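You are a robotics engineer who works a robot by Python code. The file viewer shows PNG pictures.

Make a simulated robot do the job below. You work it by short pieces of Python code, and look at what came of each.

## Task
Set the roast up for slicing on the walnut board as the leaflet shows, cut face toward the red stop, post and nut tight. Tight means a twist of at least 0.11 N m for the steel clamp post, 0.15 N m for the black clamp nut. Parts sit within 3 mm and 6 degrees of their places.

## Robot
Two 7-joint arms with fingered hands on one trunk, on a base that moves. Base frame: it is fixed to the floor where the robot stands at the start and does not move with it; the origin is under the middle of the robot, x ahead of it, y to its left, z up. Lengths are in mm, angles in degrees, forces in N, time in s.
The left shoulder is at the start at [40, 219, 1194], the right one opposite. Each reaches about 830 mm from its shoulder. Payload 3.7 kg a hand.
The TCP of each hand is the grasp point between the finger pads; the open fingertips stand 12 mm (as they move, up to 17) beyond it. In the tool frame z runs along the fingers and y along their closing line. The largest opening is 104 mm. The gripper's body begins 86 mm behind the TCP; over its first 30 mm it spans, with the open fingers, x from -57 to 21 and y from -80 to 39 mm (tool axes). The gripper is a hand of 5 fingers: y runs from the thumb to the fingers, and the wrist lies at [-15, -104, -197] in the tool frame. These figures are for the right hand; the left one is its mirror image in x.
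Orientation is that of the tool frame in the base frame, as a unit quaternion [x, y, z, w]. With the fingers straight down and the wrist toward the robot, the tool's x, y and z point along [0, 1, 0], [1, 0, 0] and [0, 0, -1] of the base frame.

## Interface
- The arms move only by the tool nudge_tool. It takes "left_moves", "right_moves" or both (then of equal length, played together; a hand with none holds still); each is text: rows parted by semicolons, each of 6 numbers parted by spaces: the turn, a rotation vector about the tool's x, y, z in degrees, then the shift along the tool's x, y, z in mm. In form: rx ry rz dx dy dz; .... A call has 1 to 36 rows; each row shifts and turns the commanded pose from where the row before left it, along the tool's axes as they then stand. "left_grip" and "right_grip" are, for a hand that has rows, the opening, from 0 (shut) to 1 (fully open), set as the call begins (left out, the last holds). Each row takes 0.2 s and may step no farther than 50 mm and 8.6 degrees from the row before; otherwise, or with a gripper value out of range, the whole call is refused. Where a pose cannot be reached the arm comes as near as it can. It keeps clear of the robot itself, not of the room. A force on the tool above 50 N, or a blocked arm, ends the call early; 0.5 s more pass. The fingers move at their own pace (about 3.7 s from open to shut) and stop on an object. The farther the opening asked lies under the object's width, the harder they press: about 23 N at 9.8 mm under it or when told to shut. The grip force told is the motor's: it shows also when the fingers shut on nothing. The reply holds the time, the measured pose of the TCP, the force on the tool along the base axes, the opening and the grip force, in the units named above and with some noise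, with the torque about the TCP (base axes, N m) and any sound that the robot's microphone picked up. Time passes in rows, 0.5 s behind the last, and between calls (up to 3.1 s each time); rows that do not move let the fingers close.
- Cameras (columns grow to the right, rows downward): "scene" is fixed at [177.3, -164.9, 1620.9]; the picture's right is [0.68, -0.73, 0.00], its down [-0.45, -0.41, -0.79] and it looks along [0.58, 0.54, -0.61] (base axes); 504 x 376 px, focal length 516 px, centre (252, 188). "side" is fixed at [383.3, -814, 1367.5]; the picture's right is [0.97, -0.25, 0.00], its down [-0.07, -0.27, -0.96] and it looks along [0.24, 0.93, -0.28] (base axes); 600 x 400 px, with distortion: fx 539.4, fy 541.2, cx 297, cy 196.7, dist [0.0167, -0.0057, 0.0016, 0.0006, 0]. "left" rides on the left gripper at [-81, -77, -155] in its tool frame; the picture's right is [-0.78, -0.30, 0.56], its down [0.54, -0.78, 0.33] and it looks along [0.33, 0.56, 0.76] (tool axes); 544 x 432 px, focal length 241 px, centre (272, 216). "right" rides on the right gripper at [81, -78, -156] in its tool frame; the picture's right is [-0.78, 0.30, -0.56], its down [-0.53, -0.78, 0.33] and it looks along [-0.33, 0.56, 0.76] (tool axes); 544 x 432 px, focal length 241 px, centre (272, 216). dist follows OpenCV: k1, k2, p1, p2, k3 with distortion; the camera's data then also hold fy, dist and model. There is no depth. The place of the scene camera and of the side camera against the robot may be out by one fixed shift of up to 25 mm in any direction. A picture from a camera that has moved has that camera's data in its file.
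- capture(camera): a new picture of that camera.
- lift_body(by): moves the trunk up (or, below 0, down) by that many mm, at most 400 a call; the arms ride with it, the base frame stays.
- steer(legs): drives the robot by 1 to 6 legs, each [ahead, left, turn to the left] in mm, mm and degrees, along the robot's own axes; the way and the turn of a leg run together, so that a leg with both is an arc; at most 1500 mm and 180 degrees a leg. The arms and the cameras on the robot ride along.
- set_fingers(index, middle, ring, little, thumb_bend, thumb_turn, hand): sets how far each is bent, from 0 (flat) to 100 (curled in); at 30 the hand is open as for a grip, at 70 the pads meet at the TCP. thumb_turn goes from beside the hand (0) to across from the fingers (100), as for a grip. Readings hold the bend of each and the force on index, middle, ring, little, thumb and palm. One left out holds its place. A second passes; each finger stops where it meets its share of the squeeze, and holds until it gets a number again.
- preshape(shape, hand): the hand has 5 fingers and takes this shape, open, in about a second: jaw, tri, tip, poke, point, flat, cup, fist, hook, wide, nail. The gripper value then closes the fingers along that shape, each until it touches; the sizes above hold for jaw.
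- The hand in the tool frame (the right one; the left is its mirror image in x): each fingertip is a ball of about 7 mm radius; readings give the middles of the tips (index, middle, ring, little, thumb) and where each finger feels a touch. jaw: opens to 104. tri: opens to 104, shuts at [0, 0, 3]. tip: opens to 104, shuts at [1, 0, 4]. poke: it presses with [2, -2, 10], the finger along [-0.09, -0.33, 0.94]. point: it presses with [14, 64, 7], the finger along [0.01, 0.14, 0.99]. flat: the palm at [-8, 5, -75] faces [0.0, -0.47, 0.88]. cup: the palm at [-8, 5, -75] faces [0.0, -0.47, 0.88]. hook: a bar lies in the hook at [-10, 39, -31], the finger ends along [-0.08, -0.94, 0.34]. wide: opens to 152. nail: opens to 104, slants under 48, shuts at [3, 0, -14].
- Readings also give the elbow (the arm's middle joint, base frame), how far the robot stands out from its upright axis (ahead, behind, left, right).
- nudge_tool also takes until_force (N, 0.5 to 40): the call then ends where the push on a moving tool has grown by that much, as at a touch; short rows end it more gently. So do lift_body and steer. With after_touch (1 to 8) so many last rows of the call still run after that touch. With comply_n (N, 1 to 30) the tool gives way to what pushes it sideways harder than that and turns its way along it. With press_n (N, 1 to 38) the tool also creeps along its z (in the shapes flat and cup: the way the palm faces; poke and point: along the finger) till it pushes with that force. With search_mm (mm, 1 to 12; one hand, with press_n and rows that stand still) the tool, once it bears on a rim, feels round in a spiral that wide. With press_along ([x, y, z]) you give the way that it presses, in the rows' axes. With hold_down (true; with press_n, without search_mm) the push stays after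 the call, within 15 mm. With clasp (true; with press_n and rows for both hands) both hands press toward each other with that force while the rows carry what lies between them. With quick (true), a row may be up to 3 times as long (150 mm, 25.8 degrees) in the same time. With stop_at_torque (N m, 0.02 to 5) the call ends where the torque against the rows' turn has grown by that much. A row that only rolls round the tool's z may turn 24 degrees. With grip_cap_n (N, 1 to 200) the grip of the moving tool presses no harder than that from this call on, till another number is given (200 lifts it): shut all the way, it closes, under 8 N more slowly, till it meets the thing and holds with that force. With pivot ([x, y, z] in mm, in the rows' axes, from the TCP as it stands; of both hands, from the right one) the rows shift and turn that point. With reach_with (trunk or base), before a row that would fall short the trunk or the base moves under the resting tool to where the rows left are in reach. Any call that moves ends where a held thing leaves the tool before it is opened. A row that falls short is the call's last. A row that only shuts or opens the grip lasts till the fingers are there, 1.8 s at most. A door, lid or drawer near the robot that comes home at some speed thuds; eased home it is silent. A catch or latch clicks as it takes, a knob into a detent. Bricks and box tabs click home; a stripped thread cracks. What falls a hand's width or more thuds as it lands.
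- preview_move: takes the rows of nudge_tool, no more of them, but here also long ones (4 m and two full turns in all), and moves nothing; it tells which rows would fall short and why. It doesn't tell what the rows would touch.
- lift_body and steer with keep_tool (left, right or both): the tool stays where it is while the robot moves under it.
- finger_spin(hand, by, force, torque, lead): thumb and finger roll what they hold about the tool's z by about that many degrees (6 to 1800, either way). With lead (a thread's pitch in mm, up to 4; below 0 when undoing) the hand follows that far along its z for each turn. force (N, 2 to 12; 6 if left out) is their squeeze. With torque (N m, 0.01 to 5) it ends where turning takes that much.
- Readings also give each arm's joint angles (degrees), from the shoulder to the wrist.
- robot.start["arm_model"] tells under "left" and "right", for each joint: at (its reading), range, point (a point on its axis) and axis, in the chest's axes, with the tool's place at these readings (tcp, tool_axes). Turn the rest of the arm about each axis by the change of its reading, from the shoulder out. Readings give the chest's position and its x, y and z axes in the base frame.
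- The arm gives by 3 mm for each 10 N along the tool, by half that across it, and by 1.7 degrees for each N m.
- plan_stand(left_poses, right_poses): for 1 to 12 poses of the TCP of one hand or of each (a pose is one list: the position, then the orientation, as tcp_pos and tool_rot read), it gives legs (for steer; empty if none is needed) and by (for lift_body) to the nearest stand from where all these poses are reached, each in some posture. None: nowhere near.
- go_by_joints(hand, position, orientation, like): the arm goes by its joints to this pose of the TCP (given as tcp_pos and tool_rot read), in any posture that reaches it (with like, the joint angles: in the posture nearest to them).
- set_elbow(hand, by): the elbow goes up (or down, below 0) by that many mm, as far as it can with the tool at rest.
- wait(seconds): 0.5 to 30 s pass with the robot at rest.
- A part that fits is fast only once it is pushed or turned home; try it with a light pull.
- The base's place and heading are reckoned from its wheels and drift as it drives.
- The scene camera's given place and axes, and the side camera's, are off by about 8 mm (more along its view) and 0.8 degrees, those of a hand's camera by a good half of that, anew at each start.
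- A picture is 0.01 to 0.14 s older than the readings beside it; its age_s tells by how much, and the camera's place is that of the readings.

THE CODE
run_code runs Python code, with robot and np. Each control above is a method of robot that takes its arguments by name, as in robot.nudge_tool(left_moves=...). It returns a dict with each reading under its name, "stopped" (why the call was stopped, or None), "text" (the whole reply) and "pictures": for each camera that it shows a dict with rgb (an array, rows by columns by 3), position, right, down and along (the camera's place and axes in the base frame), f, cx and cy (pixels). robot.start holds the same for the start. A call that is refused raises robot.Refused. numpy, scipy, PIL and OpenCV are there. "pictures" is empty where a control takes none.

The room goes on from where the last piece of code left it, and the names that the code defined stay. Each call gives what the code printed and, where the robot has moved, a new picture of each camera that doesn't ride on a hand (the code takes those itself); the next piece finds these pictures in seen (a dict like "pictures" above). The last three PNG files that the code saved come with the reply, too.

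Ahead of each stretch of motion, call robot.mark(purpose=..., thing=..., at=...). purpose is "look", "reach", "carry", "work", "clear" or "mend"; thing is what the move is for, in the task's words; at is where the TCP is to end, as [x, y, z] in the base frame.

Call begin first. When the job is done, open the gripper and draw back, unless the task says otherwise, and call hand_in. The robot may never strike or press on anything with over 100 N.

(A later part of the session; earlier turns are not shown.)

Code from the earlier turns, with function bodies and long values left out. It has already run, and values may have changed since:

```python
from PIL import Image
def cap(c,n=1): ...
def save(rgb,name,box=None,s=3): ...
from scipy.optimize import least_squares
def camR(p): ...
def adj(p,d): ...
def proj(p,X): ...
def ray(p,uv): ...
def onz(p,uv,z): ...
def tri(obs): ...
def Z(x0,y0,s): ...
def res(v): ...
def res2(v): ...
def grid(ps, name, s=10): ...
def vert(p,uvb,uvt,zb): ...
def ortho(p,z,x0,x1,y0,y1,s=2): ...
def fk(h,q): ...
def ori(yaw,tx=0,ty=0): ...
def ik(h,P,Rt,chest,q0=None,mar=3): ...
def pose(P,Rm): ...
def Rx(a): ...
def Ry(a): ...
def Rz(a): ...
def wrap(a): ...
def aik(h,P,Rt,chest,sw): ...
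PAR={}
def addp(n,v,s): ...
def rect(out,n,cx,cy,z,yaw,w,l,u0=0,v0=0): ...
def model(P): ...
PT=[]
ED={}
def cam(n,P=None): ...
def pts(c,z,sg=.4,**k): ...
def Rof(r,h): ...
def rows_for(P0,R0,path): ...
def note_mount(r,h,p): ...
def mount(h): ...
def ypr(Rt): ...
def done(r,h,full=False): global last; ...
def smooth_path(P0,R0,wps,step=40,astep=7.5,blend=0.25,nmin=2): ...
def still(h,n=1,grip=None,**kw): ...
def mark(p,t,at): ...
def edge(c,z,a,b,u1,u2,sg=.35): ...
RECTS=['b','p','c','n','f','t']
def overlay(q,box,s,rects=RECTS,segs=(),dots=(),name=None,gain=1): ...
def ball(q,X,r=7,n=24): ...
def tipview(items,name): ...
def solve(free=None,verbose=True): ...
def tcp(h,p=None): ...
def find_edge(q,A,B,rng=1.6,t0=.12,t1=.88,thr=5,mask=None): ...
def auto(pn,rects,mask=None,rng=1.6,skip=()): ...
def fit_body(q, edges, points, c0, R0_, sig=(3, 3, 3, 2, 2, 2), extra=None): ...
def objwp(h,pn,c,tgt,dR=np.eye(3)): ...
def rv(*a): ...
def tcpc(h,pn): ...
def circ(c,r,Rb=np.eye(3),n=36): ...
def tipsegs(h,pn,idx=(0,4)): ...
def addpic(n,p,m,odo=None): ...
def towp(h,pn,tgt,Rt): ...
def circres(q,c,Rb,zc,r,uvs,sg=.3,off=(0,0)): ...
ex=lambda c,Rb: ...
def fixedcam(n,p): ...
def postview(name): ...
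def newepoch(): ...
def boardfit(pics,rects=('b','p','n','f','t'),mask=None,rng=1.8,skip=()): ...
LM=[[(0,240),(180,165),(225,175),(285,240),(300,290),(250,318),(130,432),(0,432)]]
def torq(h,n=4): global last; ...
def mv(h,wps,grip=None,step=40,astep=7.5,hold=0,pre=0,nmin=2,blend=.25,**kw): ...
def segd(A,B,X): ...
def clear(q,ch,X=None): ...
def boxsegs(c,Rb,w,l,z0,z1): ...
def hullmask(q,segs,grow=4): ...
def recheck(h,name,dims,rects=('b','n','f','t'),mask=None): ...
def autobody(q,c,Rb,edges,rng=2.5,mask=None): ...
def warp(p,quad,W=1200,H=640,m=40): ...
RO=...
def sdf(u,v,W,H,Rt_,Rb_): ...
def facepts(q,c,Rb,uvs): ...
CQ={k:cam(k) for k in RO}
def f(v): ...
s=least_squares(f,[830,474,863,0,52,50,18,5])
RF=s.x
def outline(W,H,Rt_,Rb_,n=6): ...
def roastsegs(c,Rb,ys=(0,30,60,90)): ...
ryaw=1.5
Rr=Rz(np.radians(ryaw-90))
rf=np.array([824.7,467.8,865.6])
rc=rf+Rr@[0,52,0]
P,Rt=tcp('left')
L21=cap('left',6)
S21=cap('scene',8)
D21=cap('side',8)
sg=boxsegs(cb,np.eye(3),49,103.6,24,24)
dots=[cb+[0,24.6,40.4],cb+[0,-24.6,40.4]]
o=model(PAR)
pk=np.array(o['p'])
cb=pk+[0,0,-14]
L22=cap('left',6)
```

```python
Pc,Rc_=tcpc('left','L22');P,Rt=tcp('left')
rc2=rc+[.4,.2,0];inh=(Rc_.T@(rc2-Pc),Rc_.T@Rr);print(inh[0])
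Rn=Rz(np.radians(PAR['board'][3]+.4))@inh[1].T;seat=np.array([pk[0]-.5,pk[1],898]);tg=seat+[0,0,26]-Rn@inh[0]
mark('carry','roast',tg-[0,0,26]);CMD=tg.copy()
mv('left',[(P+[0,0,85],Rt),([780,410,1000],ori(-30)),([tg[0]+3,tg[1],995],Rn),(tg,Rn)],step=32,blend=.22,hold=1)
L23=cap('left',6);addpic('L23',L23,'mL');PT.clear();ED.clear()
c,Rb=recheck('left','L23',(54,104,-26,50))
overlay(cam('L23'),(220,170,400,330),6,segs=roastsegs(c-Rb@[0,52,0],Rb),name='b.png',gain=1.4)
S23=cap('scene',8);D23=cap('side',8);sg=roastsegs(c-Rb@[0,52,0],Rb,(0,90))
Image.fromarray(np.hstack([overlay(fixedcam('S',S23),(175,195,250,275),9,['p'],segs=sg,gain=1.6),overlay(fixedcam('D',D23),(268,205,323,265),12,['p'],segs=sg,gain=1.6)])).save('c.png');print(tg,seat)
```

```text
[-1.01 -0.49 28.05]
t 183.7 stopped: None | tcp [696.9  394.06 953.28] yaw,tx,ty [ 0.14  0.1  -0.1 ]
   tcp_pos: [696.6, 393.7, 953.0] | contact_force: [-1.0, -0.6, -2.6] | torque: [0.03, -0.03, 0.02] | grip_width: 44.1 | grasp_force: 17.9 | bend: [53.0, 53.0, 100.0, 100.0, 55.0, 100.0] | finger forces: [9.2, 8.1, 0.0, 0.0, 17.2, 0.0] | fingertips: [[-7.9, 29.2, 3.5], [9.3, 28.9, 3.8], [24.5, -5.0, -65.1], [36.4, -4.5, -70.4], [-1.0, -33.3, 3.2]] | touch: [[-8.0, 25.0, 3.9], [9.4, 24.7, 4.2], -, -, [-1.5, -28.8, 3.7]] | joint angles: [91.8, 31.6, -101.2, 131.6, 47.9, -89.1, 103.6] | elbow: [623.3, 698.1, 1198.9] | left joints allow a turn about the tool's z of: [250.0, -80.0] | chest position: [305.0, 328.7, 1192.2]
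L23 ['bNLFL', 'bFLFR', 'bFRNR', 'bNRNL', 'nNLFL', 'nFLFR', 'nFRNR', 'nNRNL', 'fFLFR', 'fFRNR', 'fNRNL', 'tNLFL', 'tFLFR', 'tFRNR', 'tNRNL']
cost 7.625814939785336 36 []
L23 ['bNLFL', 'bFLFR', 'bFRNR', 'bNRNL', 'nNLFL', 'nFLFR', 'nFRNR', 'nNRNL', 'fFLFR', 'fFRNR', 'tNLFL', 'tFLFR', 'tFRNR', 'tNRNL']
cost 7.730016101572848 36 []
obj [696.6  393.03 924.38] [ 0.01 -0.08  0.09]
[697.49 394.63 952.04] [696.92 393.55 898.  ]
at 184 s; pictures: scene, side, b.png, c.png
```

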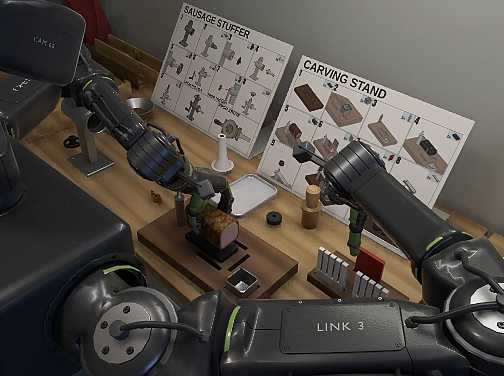

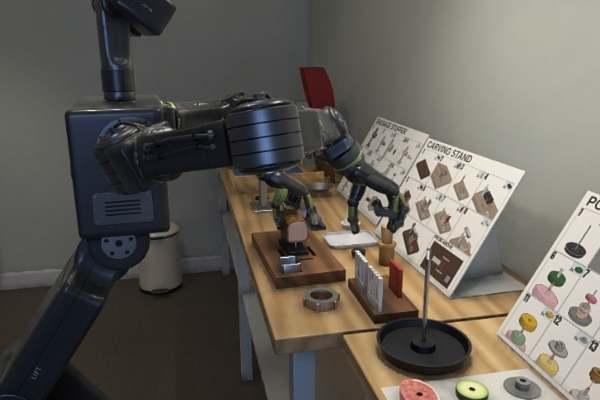

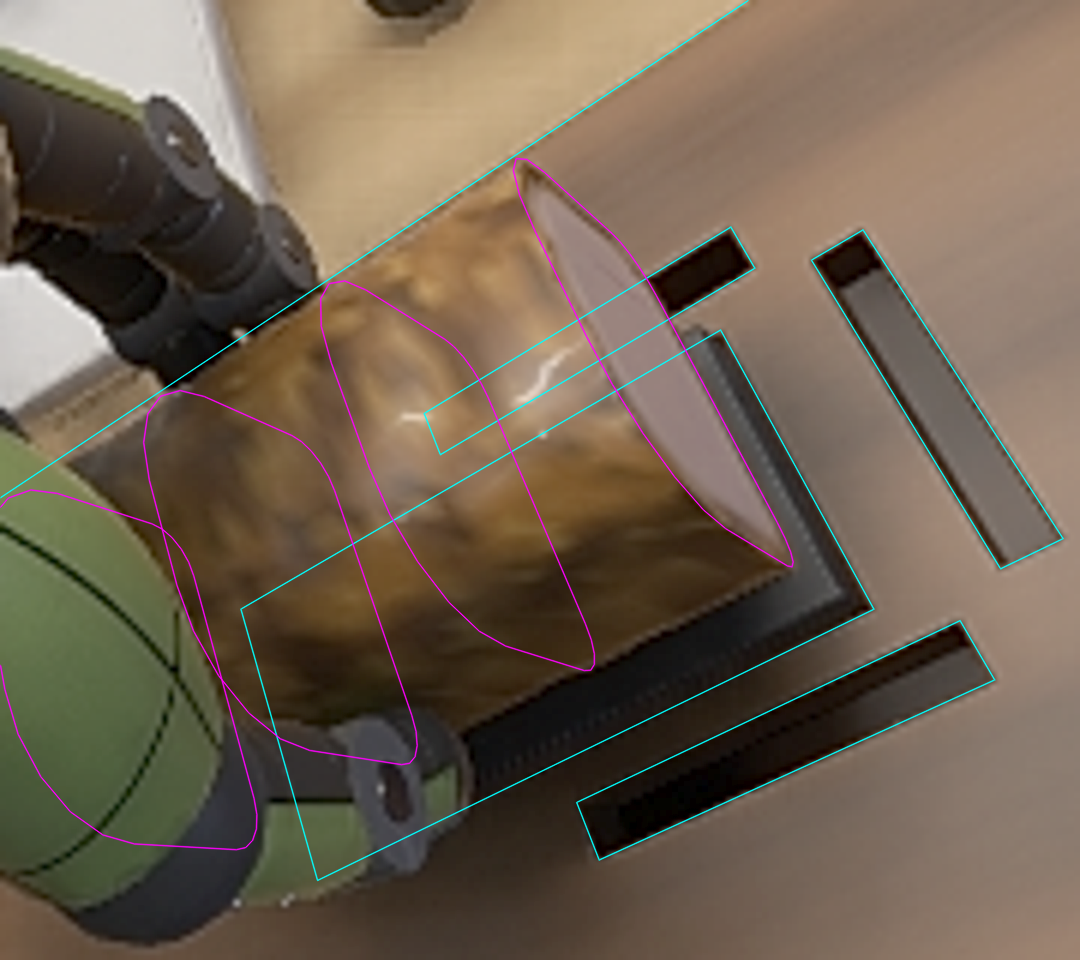

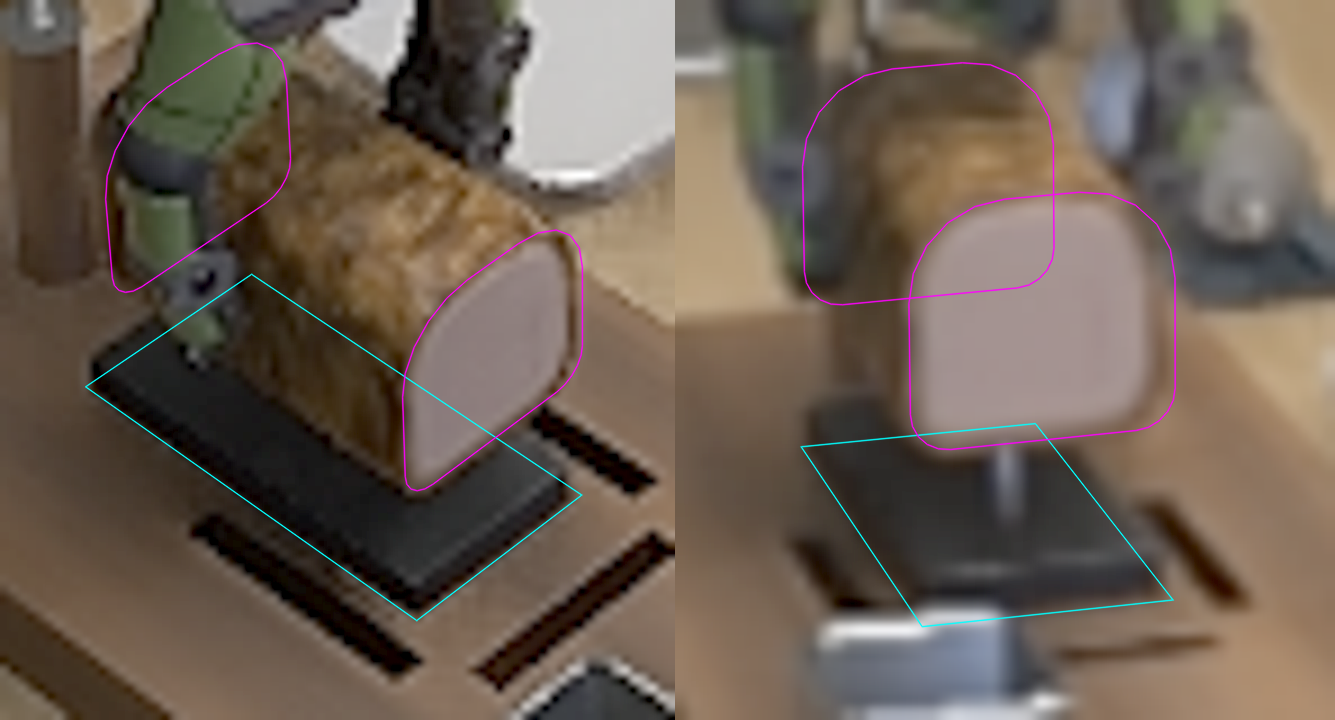

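```python
mv('left',[objwp('left','L23',c,[seat[0]-.1,seat[1]-.2,918]),objwp('left','L23',c,[seat[0]-.1,seat[1]-.2,895])],step=4,until_force=7,blend=.05)
c,Rb=recheck('left','L24',(54,104,-10,50))
def roastview(n):
    overlay(cam(n),(220,170,400,330),6,segs=roastsegs(c-Rb@[0,52,0],Rb),name='b.png',gain=1.4)
    S_=cap('scene',8);D_=cap('side',8);sg=roastsegs(c-Rb@[0,52,0],Rb,(0,90))
    Image.fromarray(np.hstack([overlay(fixedcam('S',S_),(175,195,250,275),9,['p'],segs=sg,gain=1.6),overlay(fixedcam('D',D_),(268,205,323,265),12,['p'],segs=sg,gain=1.6)])).save('c.png')
roastview('L24')
```

```text
t 186.3 stopped: stopped in row 9 (left hand): the force on the tool changed by as much as was asked; the commanded pose now lies on the row's line, as far along as the tool got | tcp [698.3  395.41 926.99] yaw,tx,ty [ 0.17  0.12 -0.15]
   tcp_pos: [698.2, 395.9, 927.2] | contact_force: [0.5, 0.6, -1.3] | torque: [-0.03, 0.01, 0.0] | grip_width: 44.1 | grasp_force: 18.4 | bend: [53.0, 53.0, 100.0, 100.0, 55.0, 100.0] | finger forces: [9.6, 8.4, 0.0, 0.0, 17.6, 0.1] | fingertips: [[-7.9, 29.2, 3.5], [9.3, 28.9, 3.8], [24.5, -5.0, -65.1], [36.4, -4.5, -70.4], [0.2, -33.3, 3.1]] | touch: [[-8.4, 24.8, 4.1], [9.1, 25.9, 3.7], -, -, [-0.2, -28.0, 3.5]] | joint angles: [88.4, 31.5, -103.5, 130.6, 43.1, -88.1, 104.3] | elbow: [622.0, 697.5, 1181.2] | left joints allow a turn about the tool's z of: [70.0, -80.0] | chest position: [305.0, 328.8, 1192.2] | stopped in row 9 (left hand): the force on the tool changed by as much as was asked; the commanded pose now lies on the row's line, as far along as the tool got
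L24 ['bNLFL', 'bFLFR', 'bFRNR', 'bNRNL', 'nNLFL', 'nFLFR', 'nFRNR', 'nNRNL', 'fFLFR', 'fFRNR', 'fNRNL', 'tNLFL', 'tFLFR', 'tFRNR', 'tNRNL']
cost 7.621203614776359 36 []
L24 ['bNLFL', 'bFLFR', 'bFRNR', 'bNRNL', 'nNLFL', 'nFLFR', 'nFRNR', 'nNRNL', 'fFLFR', 'fFRNR', 'fNRNL', 'tNLFL', 'tFLFR', 'tFRNR', 'tNRNL']
cost 7.215968463458088 36 []
obj [697.04 394.29 898.83] [-0.02 -0.01  0.1 ]
at 186 s; pictures: scene, side, b.png, c.png
```

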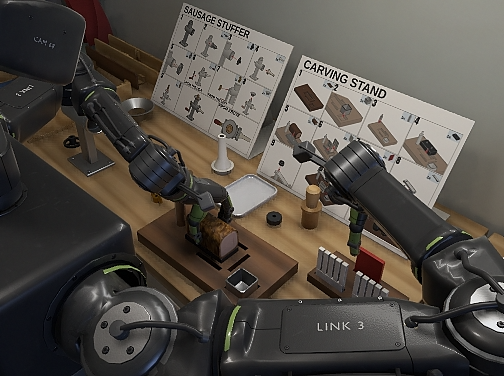

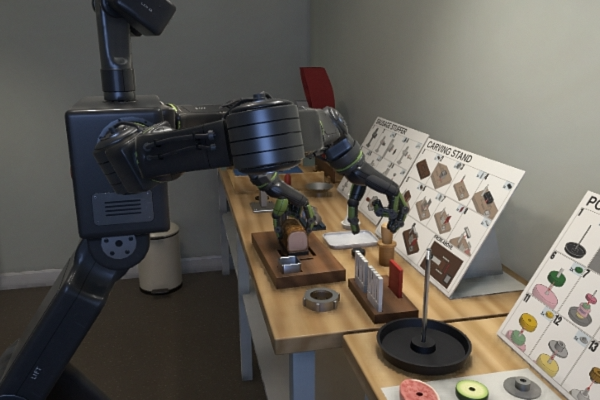

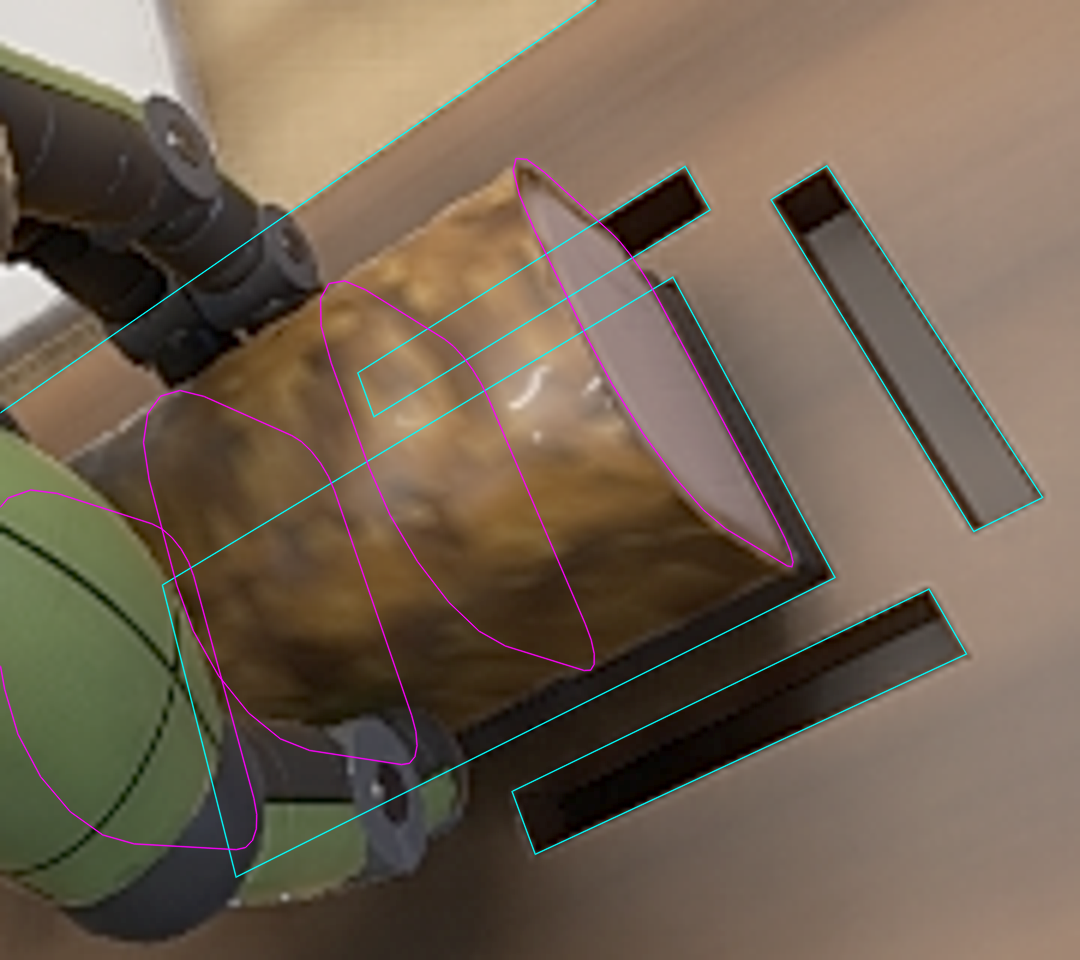

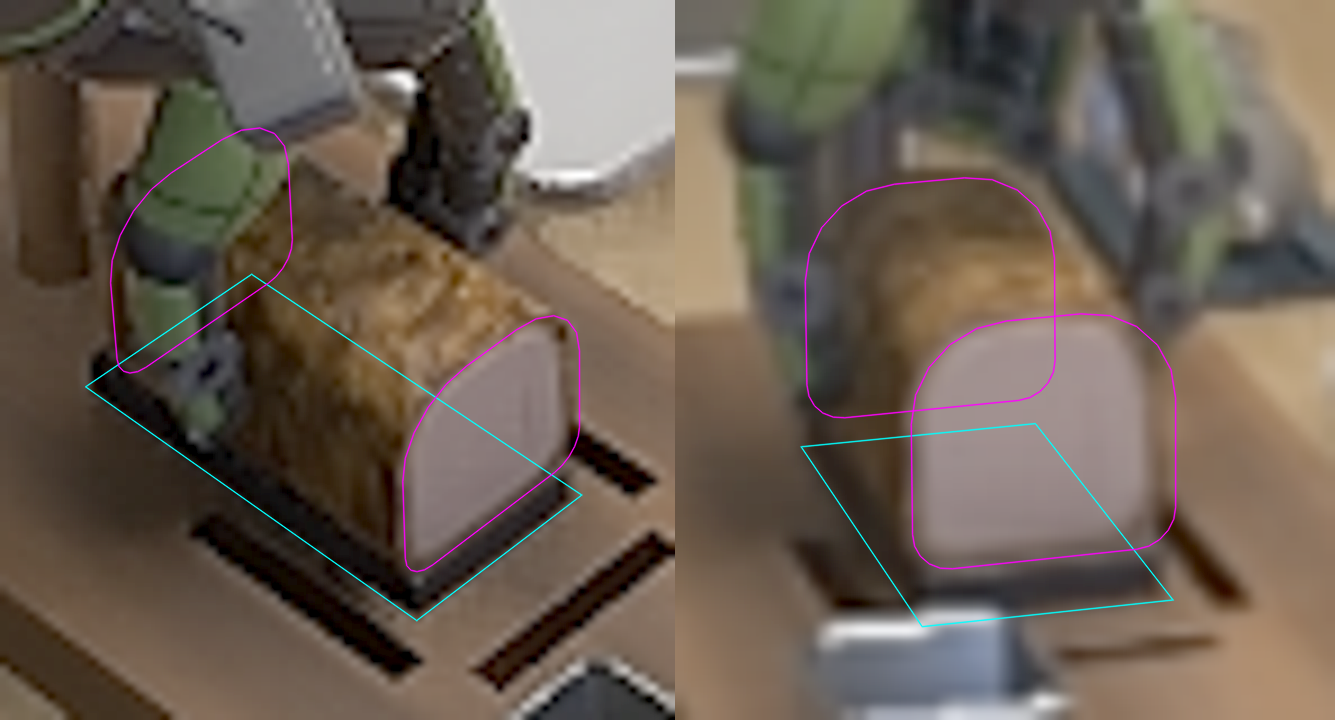

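```python
def mv2(wl,wr,gl=None,gr=None,step=36,**kw):
    Pl,Rl=tcp('left');Pr,Rr_=tcp('right');pl=smooth_path(Pl,Rl,wl,step,blend=.2);pr=smooth_path(Pr,Rr_,wr,step,blend=.2);n=max(len(pl),len(pr))
    pl=smooth_path(Pl,Rl,wl,step,blend=.2,nmin=n);pr=smooth_path(Pr,Rr_,wr,step,blend=.2,nmin=n)
    a=dict(left_moves=rows_for(Pl,Rl,pl),right_moves=rows_for(Pr,Rr_,pr))
    if gl is not None:a['left_grip']=gl/104
    if gr is not None:a['right_grip']=gr/104
    r=done(robot.nudge_tool(**a,**kw),'left');return done(r,'right')
mark('clear','roast',[800,570,1025])
still('left',2,grip=70)
P,Rt=tcp('left');cx,cy,cz,cyaw=PAR['comb1']
mark('reach','first white comb',[cx,cy,cz-4])
mv2([(P+[0,0,110],Rt),([800,570,1025],ori(-115))],[([cx,cy-10,1000],ori(cyaw)),([cx,cy,cz+24],ori(cyaw))],gl=None,gr=28)
R25=cap('right',6);addpic('R25',R25,'mR');L25=cap('left',6);addpic('L25',L25,'mL')
overlay(cam('R25'),(0,0,544,432),2.4,RECTS+['rk','comb1','comb2','red'],name='a.png');overlay(cam('L25'),(0,0,544,432),2.4,RECTS+['rk','comb1','comb2','red'],name='b.png');
```

```text
t 187.6 stopped: None | tcp [697.68 395.   926.94] yaw,tx,ty [ 0.15  0.1  -0.2 ]
   tcp_pos: [697.4, 395.5, 926.3] | contact_force: [1.2, 0.1, -1.1] | mean force: [0.36, 0.29, 0.31] | torque: [-0.01, 0.0, 0.0] | grip_width: 70.7 | grasp_force: 0.1 | bend: [43.0, 43.0, 95.0, 97.0, 43.0, 99.0] | finger forces: [0.0, 0.1, 0.0, 0.1, 0.1, 0.0] | fingertips: [[-8.6, 42.1, 4.5], [8.4, 41.7, 4.2], [24.9, -7.0, -56.6], [36.5, -8.1, -62.6], [-0.3, -43.2, 3.8]] | joint angles: [88.2, 31.4, -103.6, 130.5, 42.9, -88.1, 104.4] | elbow: [619.6, 696.8, 1178.5] | left joints allow a turn about the tool's z of: [70.0, -80.0] | chest position: [304.9, 328.7, 1192.2]
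t 192.8 stopped: None | tcp [ 799.24  570.51 1024.22] yaw,tx,ty [-114.59   -0.47    0.04]
   tcp_pos: [798.9, 570.5, 1023.9] | contact_force: [0.4, 1.0, 0.3] | torque: [-0.01, 0.05, 0.02] | grip_width: 70.7 | grasp_force: 0.1 | bend: [43.0, 43.0, 95.0, 96.0, 43.0, 99.0] | finger forces: [0.0, 0.0, 0.1, 0.0, 0.0, 0.0] | fingertips: [[-8.6, 42.1, 4.5], [8.4, 41.7, 4.2], [24.8, -7.4, -55.0], [37.2, -8.4, -62.1], [-0.3, -43.2, 3.8]] | joint angles: [89.3, 45.4, -82.8, 69.5, 124.7, -95.1, -86.9] | elbow: [580.1, 762.5, 1191.0] | left joints allow a turn about the tool's z of: [90.0, -260.0] | right joints allow a turn about the tool's z of: [300.0, -50.0] | chest position: [305.4, 329.3, 1190.8]
t 192.8 stopped: None | tcp [784.6  167.3  970.15] yaw,tx,ty [-3.13  0.09 -0.1 ]
   tcp_pos: [784.8, 167.4, 970.2] | contact_force: [-0.1, 0.6, -0.3] | torque: [-0.01, 0.0, 0.0] | grip_width: 28.9 | grasp_force: 0.1 | bend: [59.0, 59.0, 95.0, 96.0, 58.0, 100.0] | finger forces: [0.1, 0.0, 0.0, 0.0, 0.1, 0.0] | fingertips: [[9.1, 20.4, 3.6], [-9.9, 20.9, 3.9], [-24.6, -6.8, -55.5], [-38.1, -7.7, -61.9], [0.1, -21.8, 2.2]] | joint angles: [104.8, 45.9, -112.3, 120.2, -125.4, 69.0, -92.7] | elbow: [569.8, -104.2, 1244.5] | left joints allow a turn about the tool's z of: [90.0, -260.0] | right joints allow a turn about the tool's z of: [300.0, -50.0] | chest position: [305.4, 329.3, 1190.8]
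at 193 s; pictures: scene, side, a.png, b.png
```

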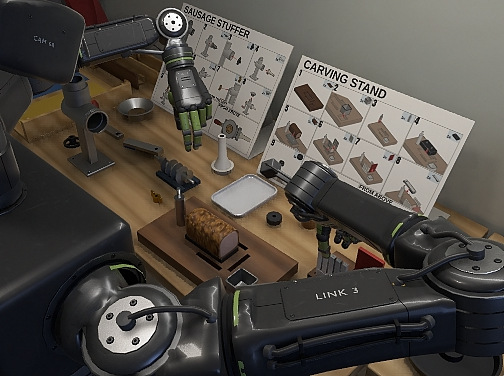

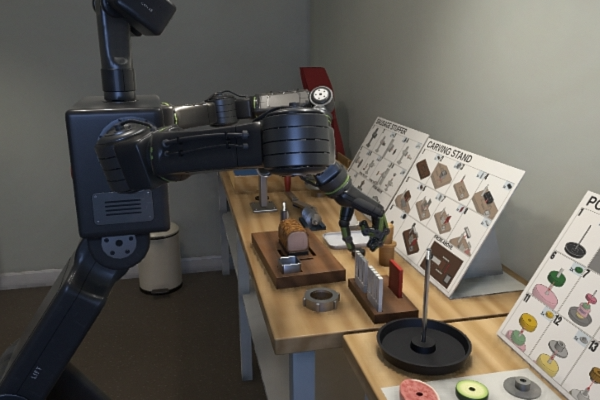

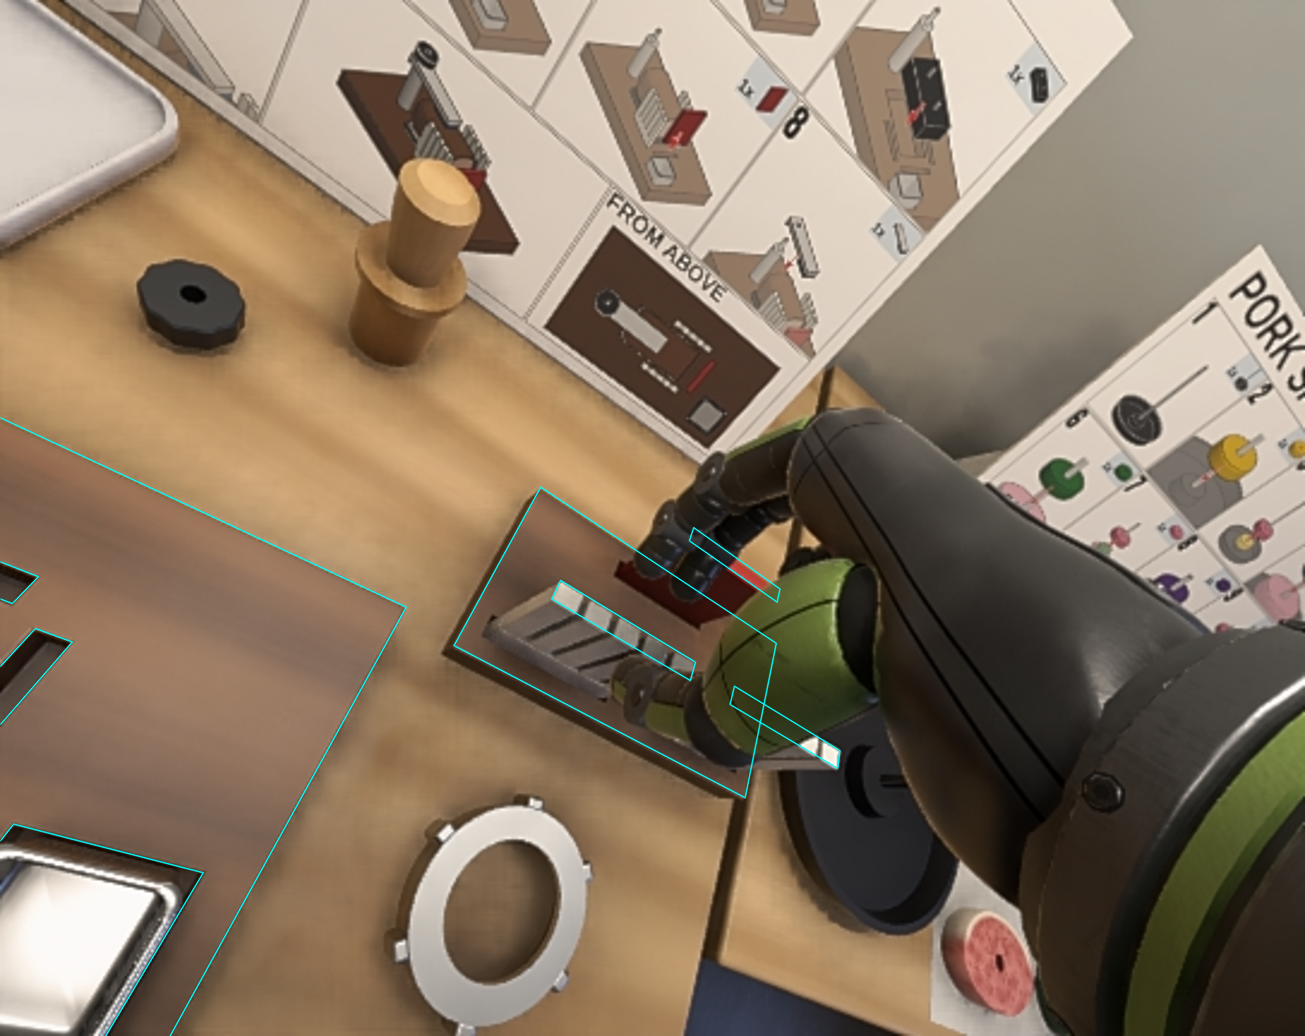

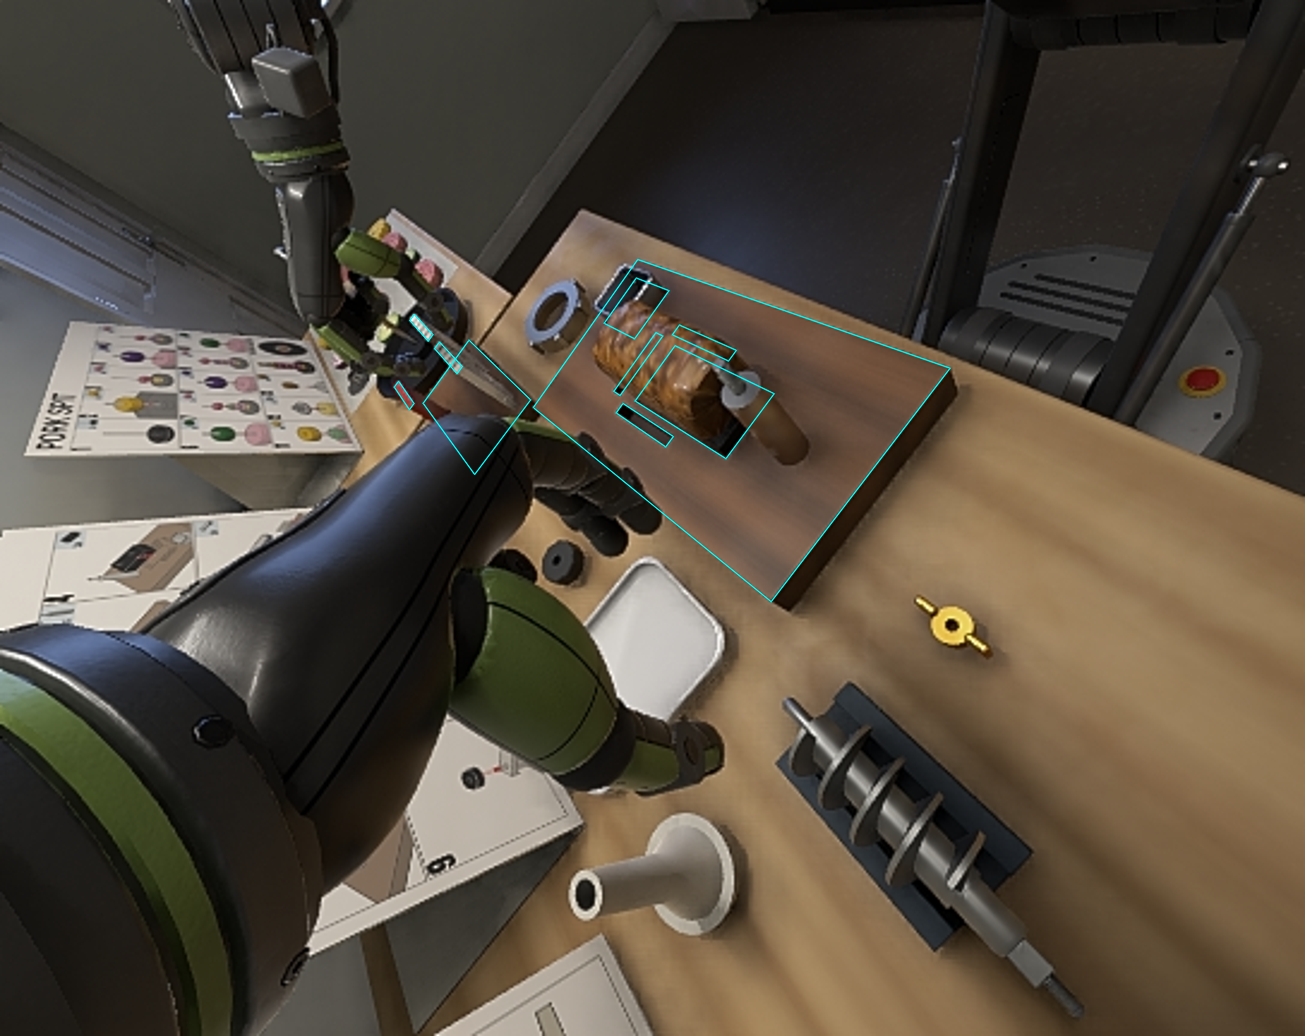

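```python
newepoch();o=model(PAR)
RM=roastsegs(seat-[0,52,0],np.eye(3),(0,104));
boardfit(['L25'],rects=('b','f'),mask=LM+[hullmask(cam('L25'),RM,2)],rng=2)
HM=[[(250,290),(262,230),(300,180),(360,165),(544,250),(544,432),(355,432),(300,320),(258,305)]]
boardfit(['R25'],rects=('b','f','t','rk'),mask=HM,rng=2)
solve(free=['board','eL25','eR25'])
print(tcpc('right','R25')[0],PAR['comb1'])
def towp(h,pn,tgt,Rt,cmd=None):
    Pc,Rc_=tcpc(h,pn);P,Rm=tcp(h)
    if cmd is not None:Pc=(Pc*.6+np.array(cmd)*.4)
    return (P+np.array(tgt)-Pc,Rt@Rc_.T@Rm)
mv('right',[towp('right','R25',[cx+.6,cy,cz-4],ori(cyaw),[cx,cy,cz+24])],step=10)
still('right',1,grip=0,grip_cap_n=16)
R26=cap('right',6);addpic('R26',R26,'mR');auto('R26',('b','f','t','rk'),HM,2);solve(free=['eR26'])
overlay(cam('R26'),(190,210,320,320),8,RECTS+['rk','comb1'],name='a.png',gain=1.4);
```

```text
L25 ['bNLFL', 'bFLFR', 'bNRNL', 'fNLFL', 'fFLFR', 'fNRNL']
cost 0.9208738441807208 22 []
L25 ['bNLFL', 'bFLFR', 'bNRNL', 'fNLFL', 'fFLFR', 'fNRNL']
board [697.23 383.98 887.95  -0.04] +- [0.77 0.71 0.15 0.16]
eL25 [ 0.24 -0.07  0.25  0.02  0.05 -0.03] +- [0.43 0.44 0.42 0.07 0.08 0.08]
cost 0.9238534996633111 22 []
R25 ['bFLFR', 'bFRNR', 'fFRNR', 'tFLFR', 'tFRNR', 'rkNLFL', 'rkFLFR', 'rkNRNL']
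cost 12.603566039206955 38 []
R25 ['bFLFR', 'bFRNR', 'fFRNR', 'tFLFR', 'tFRNR', 'rkNLFL', 'rkFLFR', 'rkNRNL']
board [697.33 383.68 887.86  -0.02] +- [0.14 0.18 0.14 0.1 ]
eR25 [ 0.41 -0.78 -0.44  0.07 -0.02 -0.05] +- [0.29 0.29 0.3  0.06 0.06 0.06]
cost 12.522393794281172 38 []
board [697.64 383.55 887.88  -0.1 ] +- [0.29 0.23 0.14 0.12]
eR25 [ 0.44 -0.81 -0.17  0.06 -0.01 -0.02] +- [0.29 0.31 0.33 0.06 0.06 0.07]
eL25 [ 0.04 -0.01  0.38  0.    0.01 -0.02] +- [0.37 0.38 0.4  0.05 0.06 0.08]
cost 10.9890957740343 44 []
[785.25 167.42 970.76] [785.58 165.77 945.8   -3.11]
t 194.9 stopped: None | tcp [785.5  167.01 942.63] yaw,tx,ty [-3.12  0.05 -0.08]
   tcp_pos: [787.0, 167.1, 943.1] | contact_force: [-0.2, -0.5, 0.7] | torque: [0.01, 0.02, -0.05] | grip_width: 28.9 | grasp_force: 0.0 | bend: [59.0, 59.0, 95.0, 96.0, 58.0, 100.0] | finger forces: [0.0, 0.0, 0.1, 0.0, 0.0, 0.0] | fingertips: [[9.1, 20.4, 3.6], [-9.9, 20.9, 3.9], [-24.6, -6.8, -55.5], [-38.1, -7.7, -61.9], [0.1, -21.8, 2.2]] | joint angles: [101.0, 45.4, -113.6, 119.4, -130.1, 67.6, -90.5] | elbow: [575.8, -102.4, 1228.8] | right joints allow a turn about the tool's z of: [300.0, -50.0] | chest position: [305.5, 329.3, 1190.8]
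t 196.8 stopped: None | tcp [785.51 167.04 942.49] yaw,tx,ty [-3.13  0.04 -0.08]
   tcp_pos: [787.0, 167.1, 942.9] | contact_force: [0.3, 0.2, -0.2] | mean force: [0.13, -0.06, 0.29] | torque: [0.06, -0.04, 0.01] | grip_width: 1.4 | grasp_force: 16.0 | bend: [70.0, 70.0, 99.0, 100.0, 67.0, 100.0] | finger forces: [7.8, 8.8, 0.0, 0.1, 15.9, 0.0] | fingertips: [[8.9, 7.0, 4.4], [-7.4, 6.2, 3.2], [-25.1, -6.6, -61.2], [-35.8, -8.5, -67.2], [0.5, -11.1, 2.5]] | touch: [[8.8, 2.5, 4.0], [-7.1, 1.8, 4.0], -, -, [0.8, -6.4, 2.9]] | joint angles: [101.0, 45.4, -113.6, 119.4, -130.1, 67.6, -90.5] | elbow: [575.8, -102.4, 1228.8] | right joints allow a turn about the tool's z of: [300.0, -50.0] | chest position: [305.5, 329.3, 1190.8]
R26 ['bFLFR', 'bFRNR', 'tFLFR', 'tFRNR', 'rkNLFL', 'rkFLFR', 'rkNRNL']
eR26 [ 0.53 -1.6   0.57 -0.03 -0.05 -0.04] +- [0.26 0.26 0.25 0.06 0.06 0.05]
cost 13.341718551601044 48 []
at 197 s; pictures: scene, side, a.png
```

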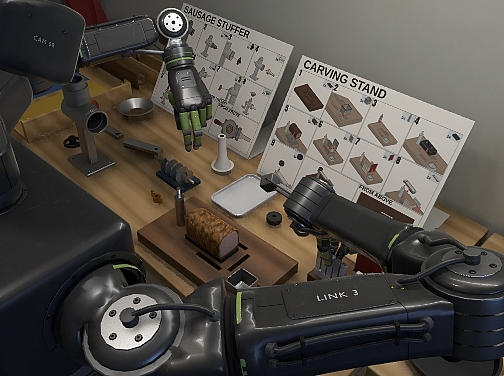

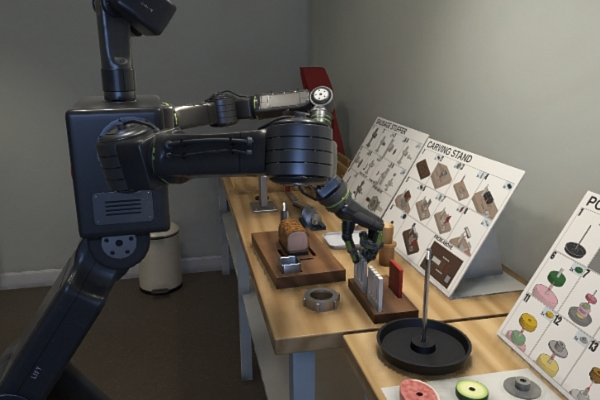

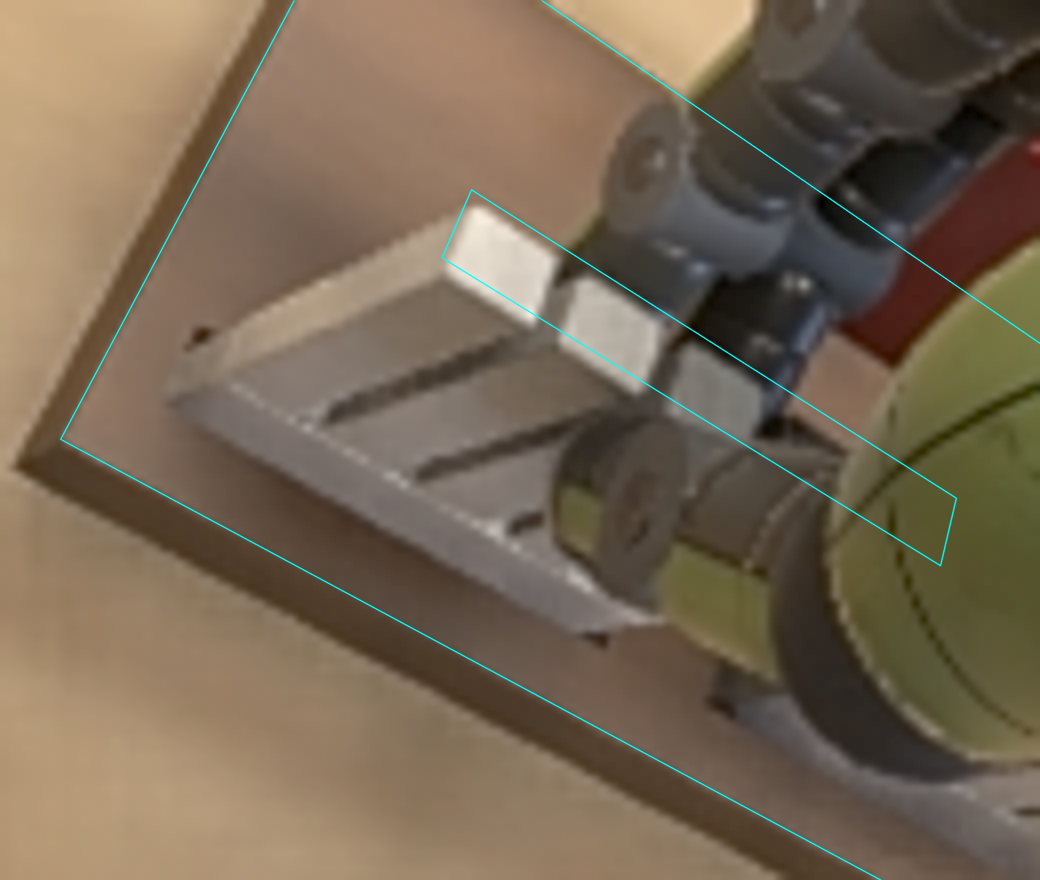

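```python
o=model(PAR);fs=np.array(o['f']);P,Rt=tcp('right');Pc,Rc_=tcpc('right','R26');print(Pc)
inh=(Rc_.T@(np.array([cx-.6,cy-.3,cz])-Pc),Rc_.T@Rz(np.radians(cyaw)));print(inh[0])
Rn=Rz(np.radians(PAR['board'][3]))@inh[1].T;tg=fs+[0,0,145]-Rn@inh[0]
mark('carry','first white comb',tg-[0,0,78]);CMD=tg.copy()
mv('right',[(P+[0,0,95],Rt),(tg,Rn)],step=28,blend=.3,hold=1)
c,Rb=recheck('right','R27',(10,66,-82,0),mask=[RM]);L27=cap('left',6);addpic('L27',L27,'mL')
overlay(cam('R27'),(0,0,544,432),2.4,segs=boxsegs(c,Rb,7,64,-82,0),name='a.png');
overlay(cam('R27'),(190,210,320,320),9,[],name='b.png',gain=1.3);
D27=cap('side',8);grid([(D27['rgb'],(285,185,335,260)),(L27['rgb'],(205,105,290,180))],'c.png',10)
```

```text
[785.62 167.21 942.37]
[-1.78 -0.55 -3.43]
t 200.6 stopped: None | tcp [ 736.38  365.13 1030.13] yaw,tx,ty [-0.16 -0.26 -0.04]
   tcp_pos: [736.1, 365.2, 1030.5] | contact_force: [-0.7, 0.6, -1.1] | torque: [-0.01, 0.0, 0.0] | grip_width: 0.6 | grasp_force: 15.5 | bend: [70.0, 70.0, 100.0, 100.0, 68.0, 100.0] | finger forces: [7.9, 7.6, 0.0, 0.1, 15.2, 0.1] | fingertips: [[8.9, 7.0, 4.4], [-10.1, 5.9, 4.0], [-25.3, -4.6, -66.4], [-37.9, -4.9, -70.6], [-0.2, -12.2, 2.4]] | touch: [[10.0, 2.4, 4.0], [-9.8, 0.6, 3.3], -, -, [0.5, -7.2, 2.6]] | joint angles: [110.1, 12.0, -102.2, 112.2, -111.9, 82.4, -76.3] | elbow: [638.3, 64.4, 1293.7] | right joints allow a turn about the tool's z of: [300.0, -70.0] | chest position: [305.7, 330.9, 1191.4]
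R27 ['bNLFL', 'bFLFR', 'bFRNR', 'bNRNL', 'nNLFL', 'nFLFR', 'nFRNR', 'nNRNL', 'tFRNR', 'tNRNL']
cost 5.892599566218272 26 []
R27 ['bNLFL', 'bFLFR', 'bFRNR', 'bNRNL', 'nNLFL', 'nFLFR', 'nFRNR', 'nNRNL', 'tFRNR', 'tNRNL']
cost 5.806304530952838 26 []
obj [ 736.01  363.21 1033.06] [ 0.03 -0.33 -0.19]
at 201 s; pictures: scene, side, a.png, b.png, c.png
```

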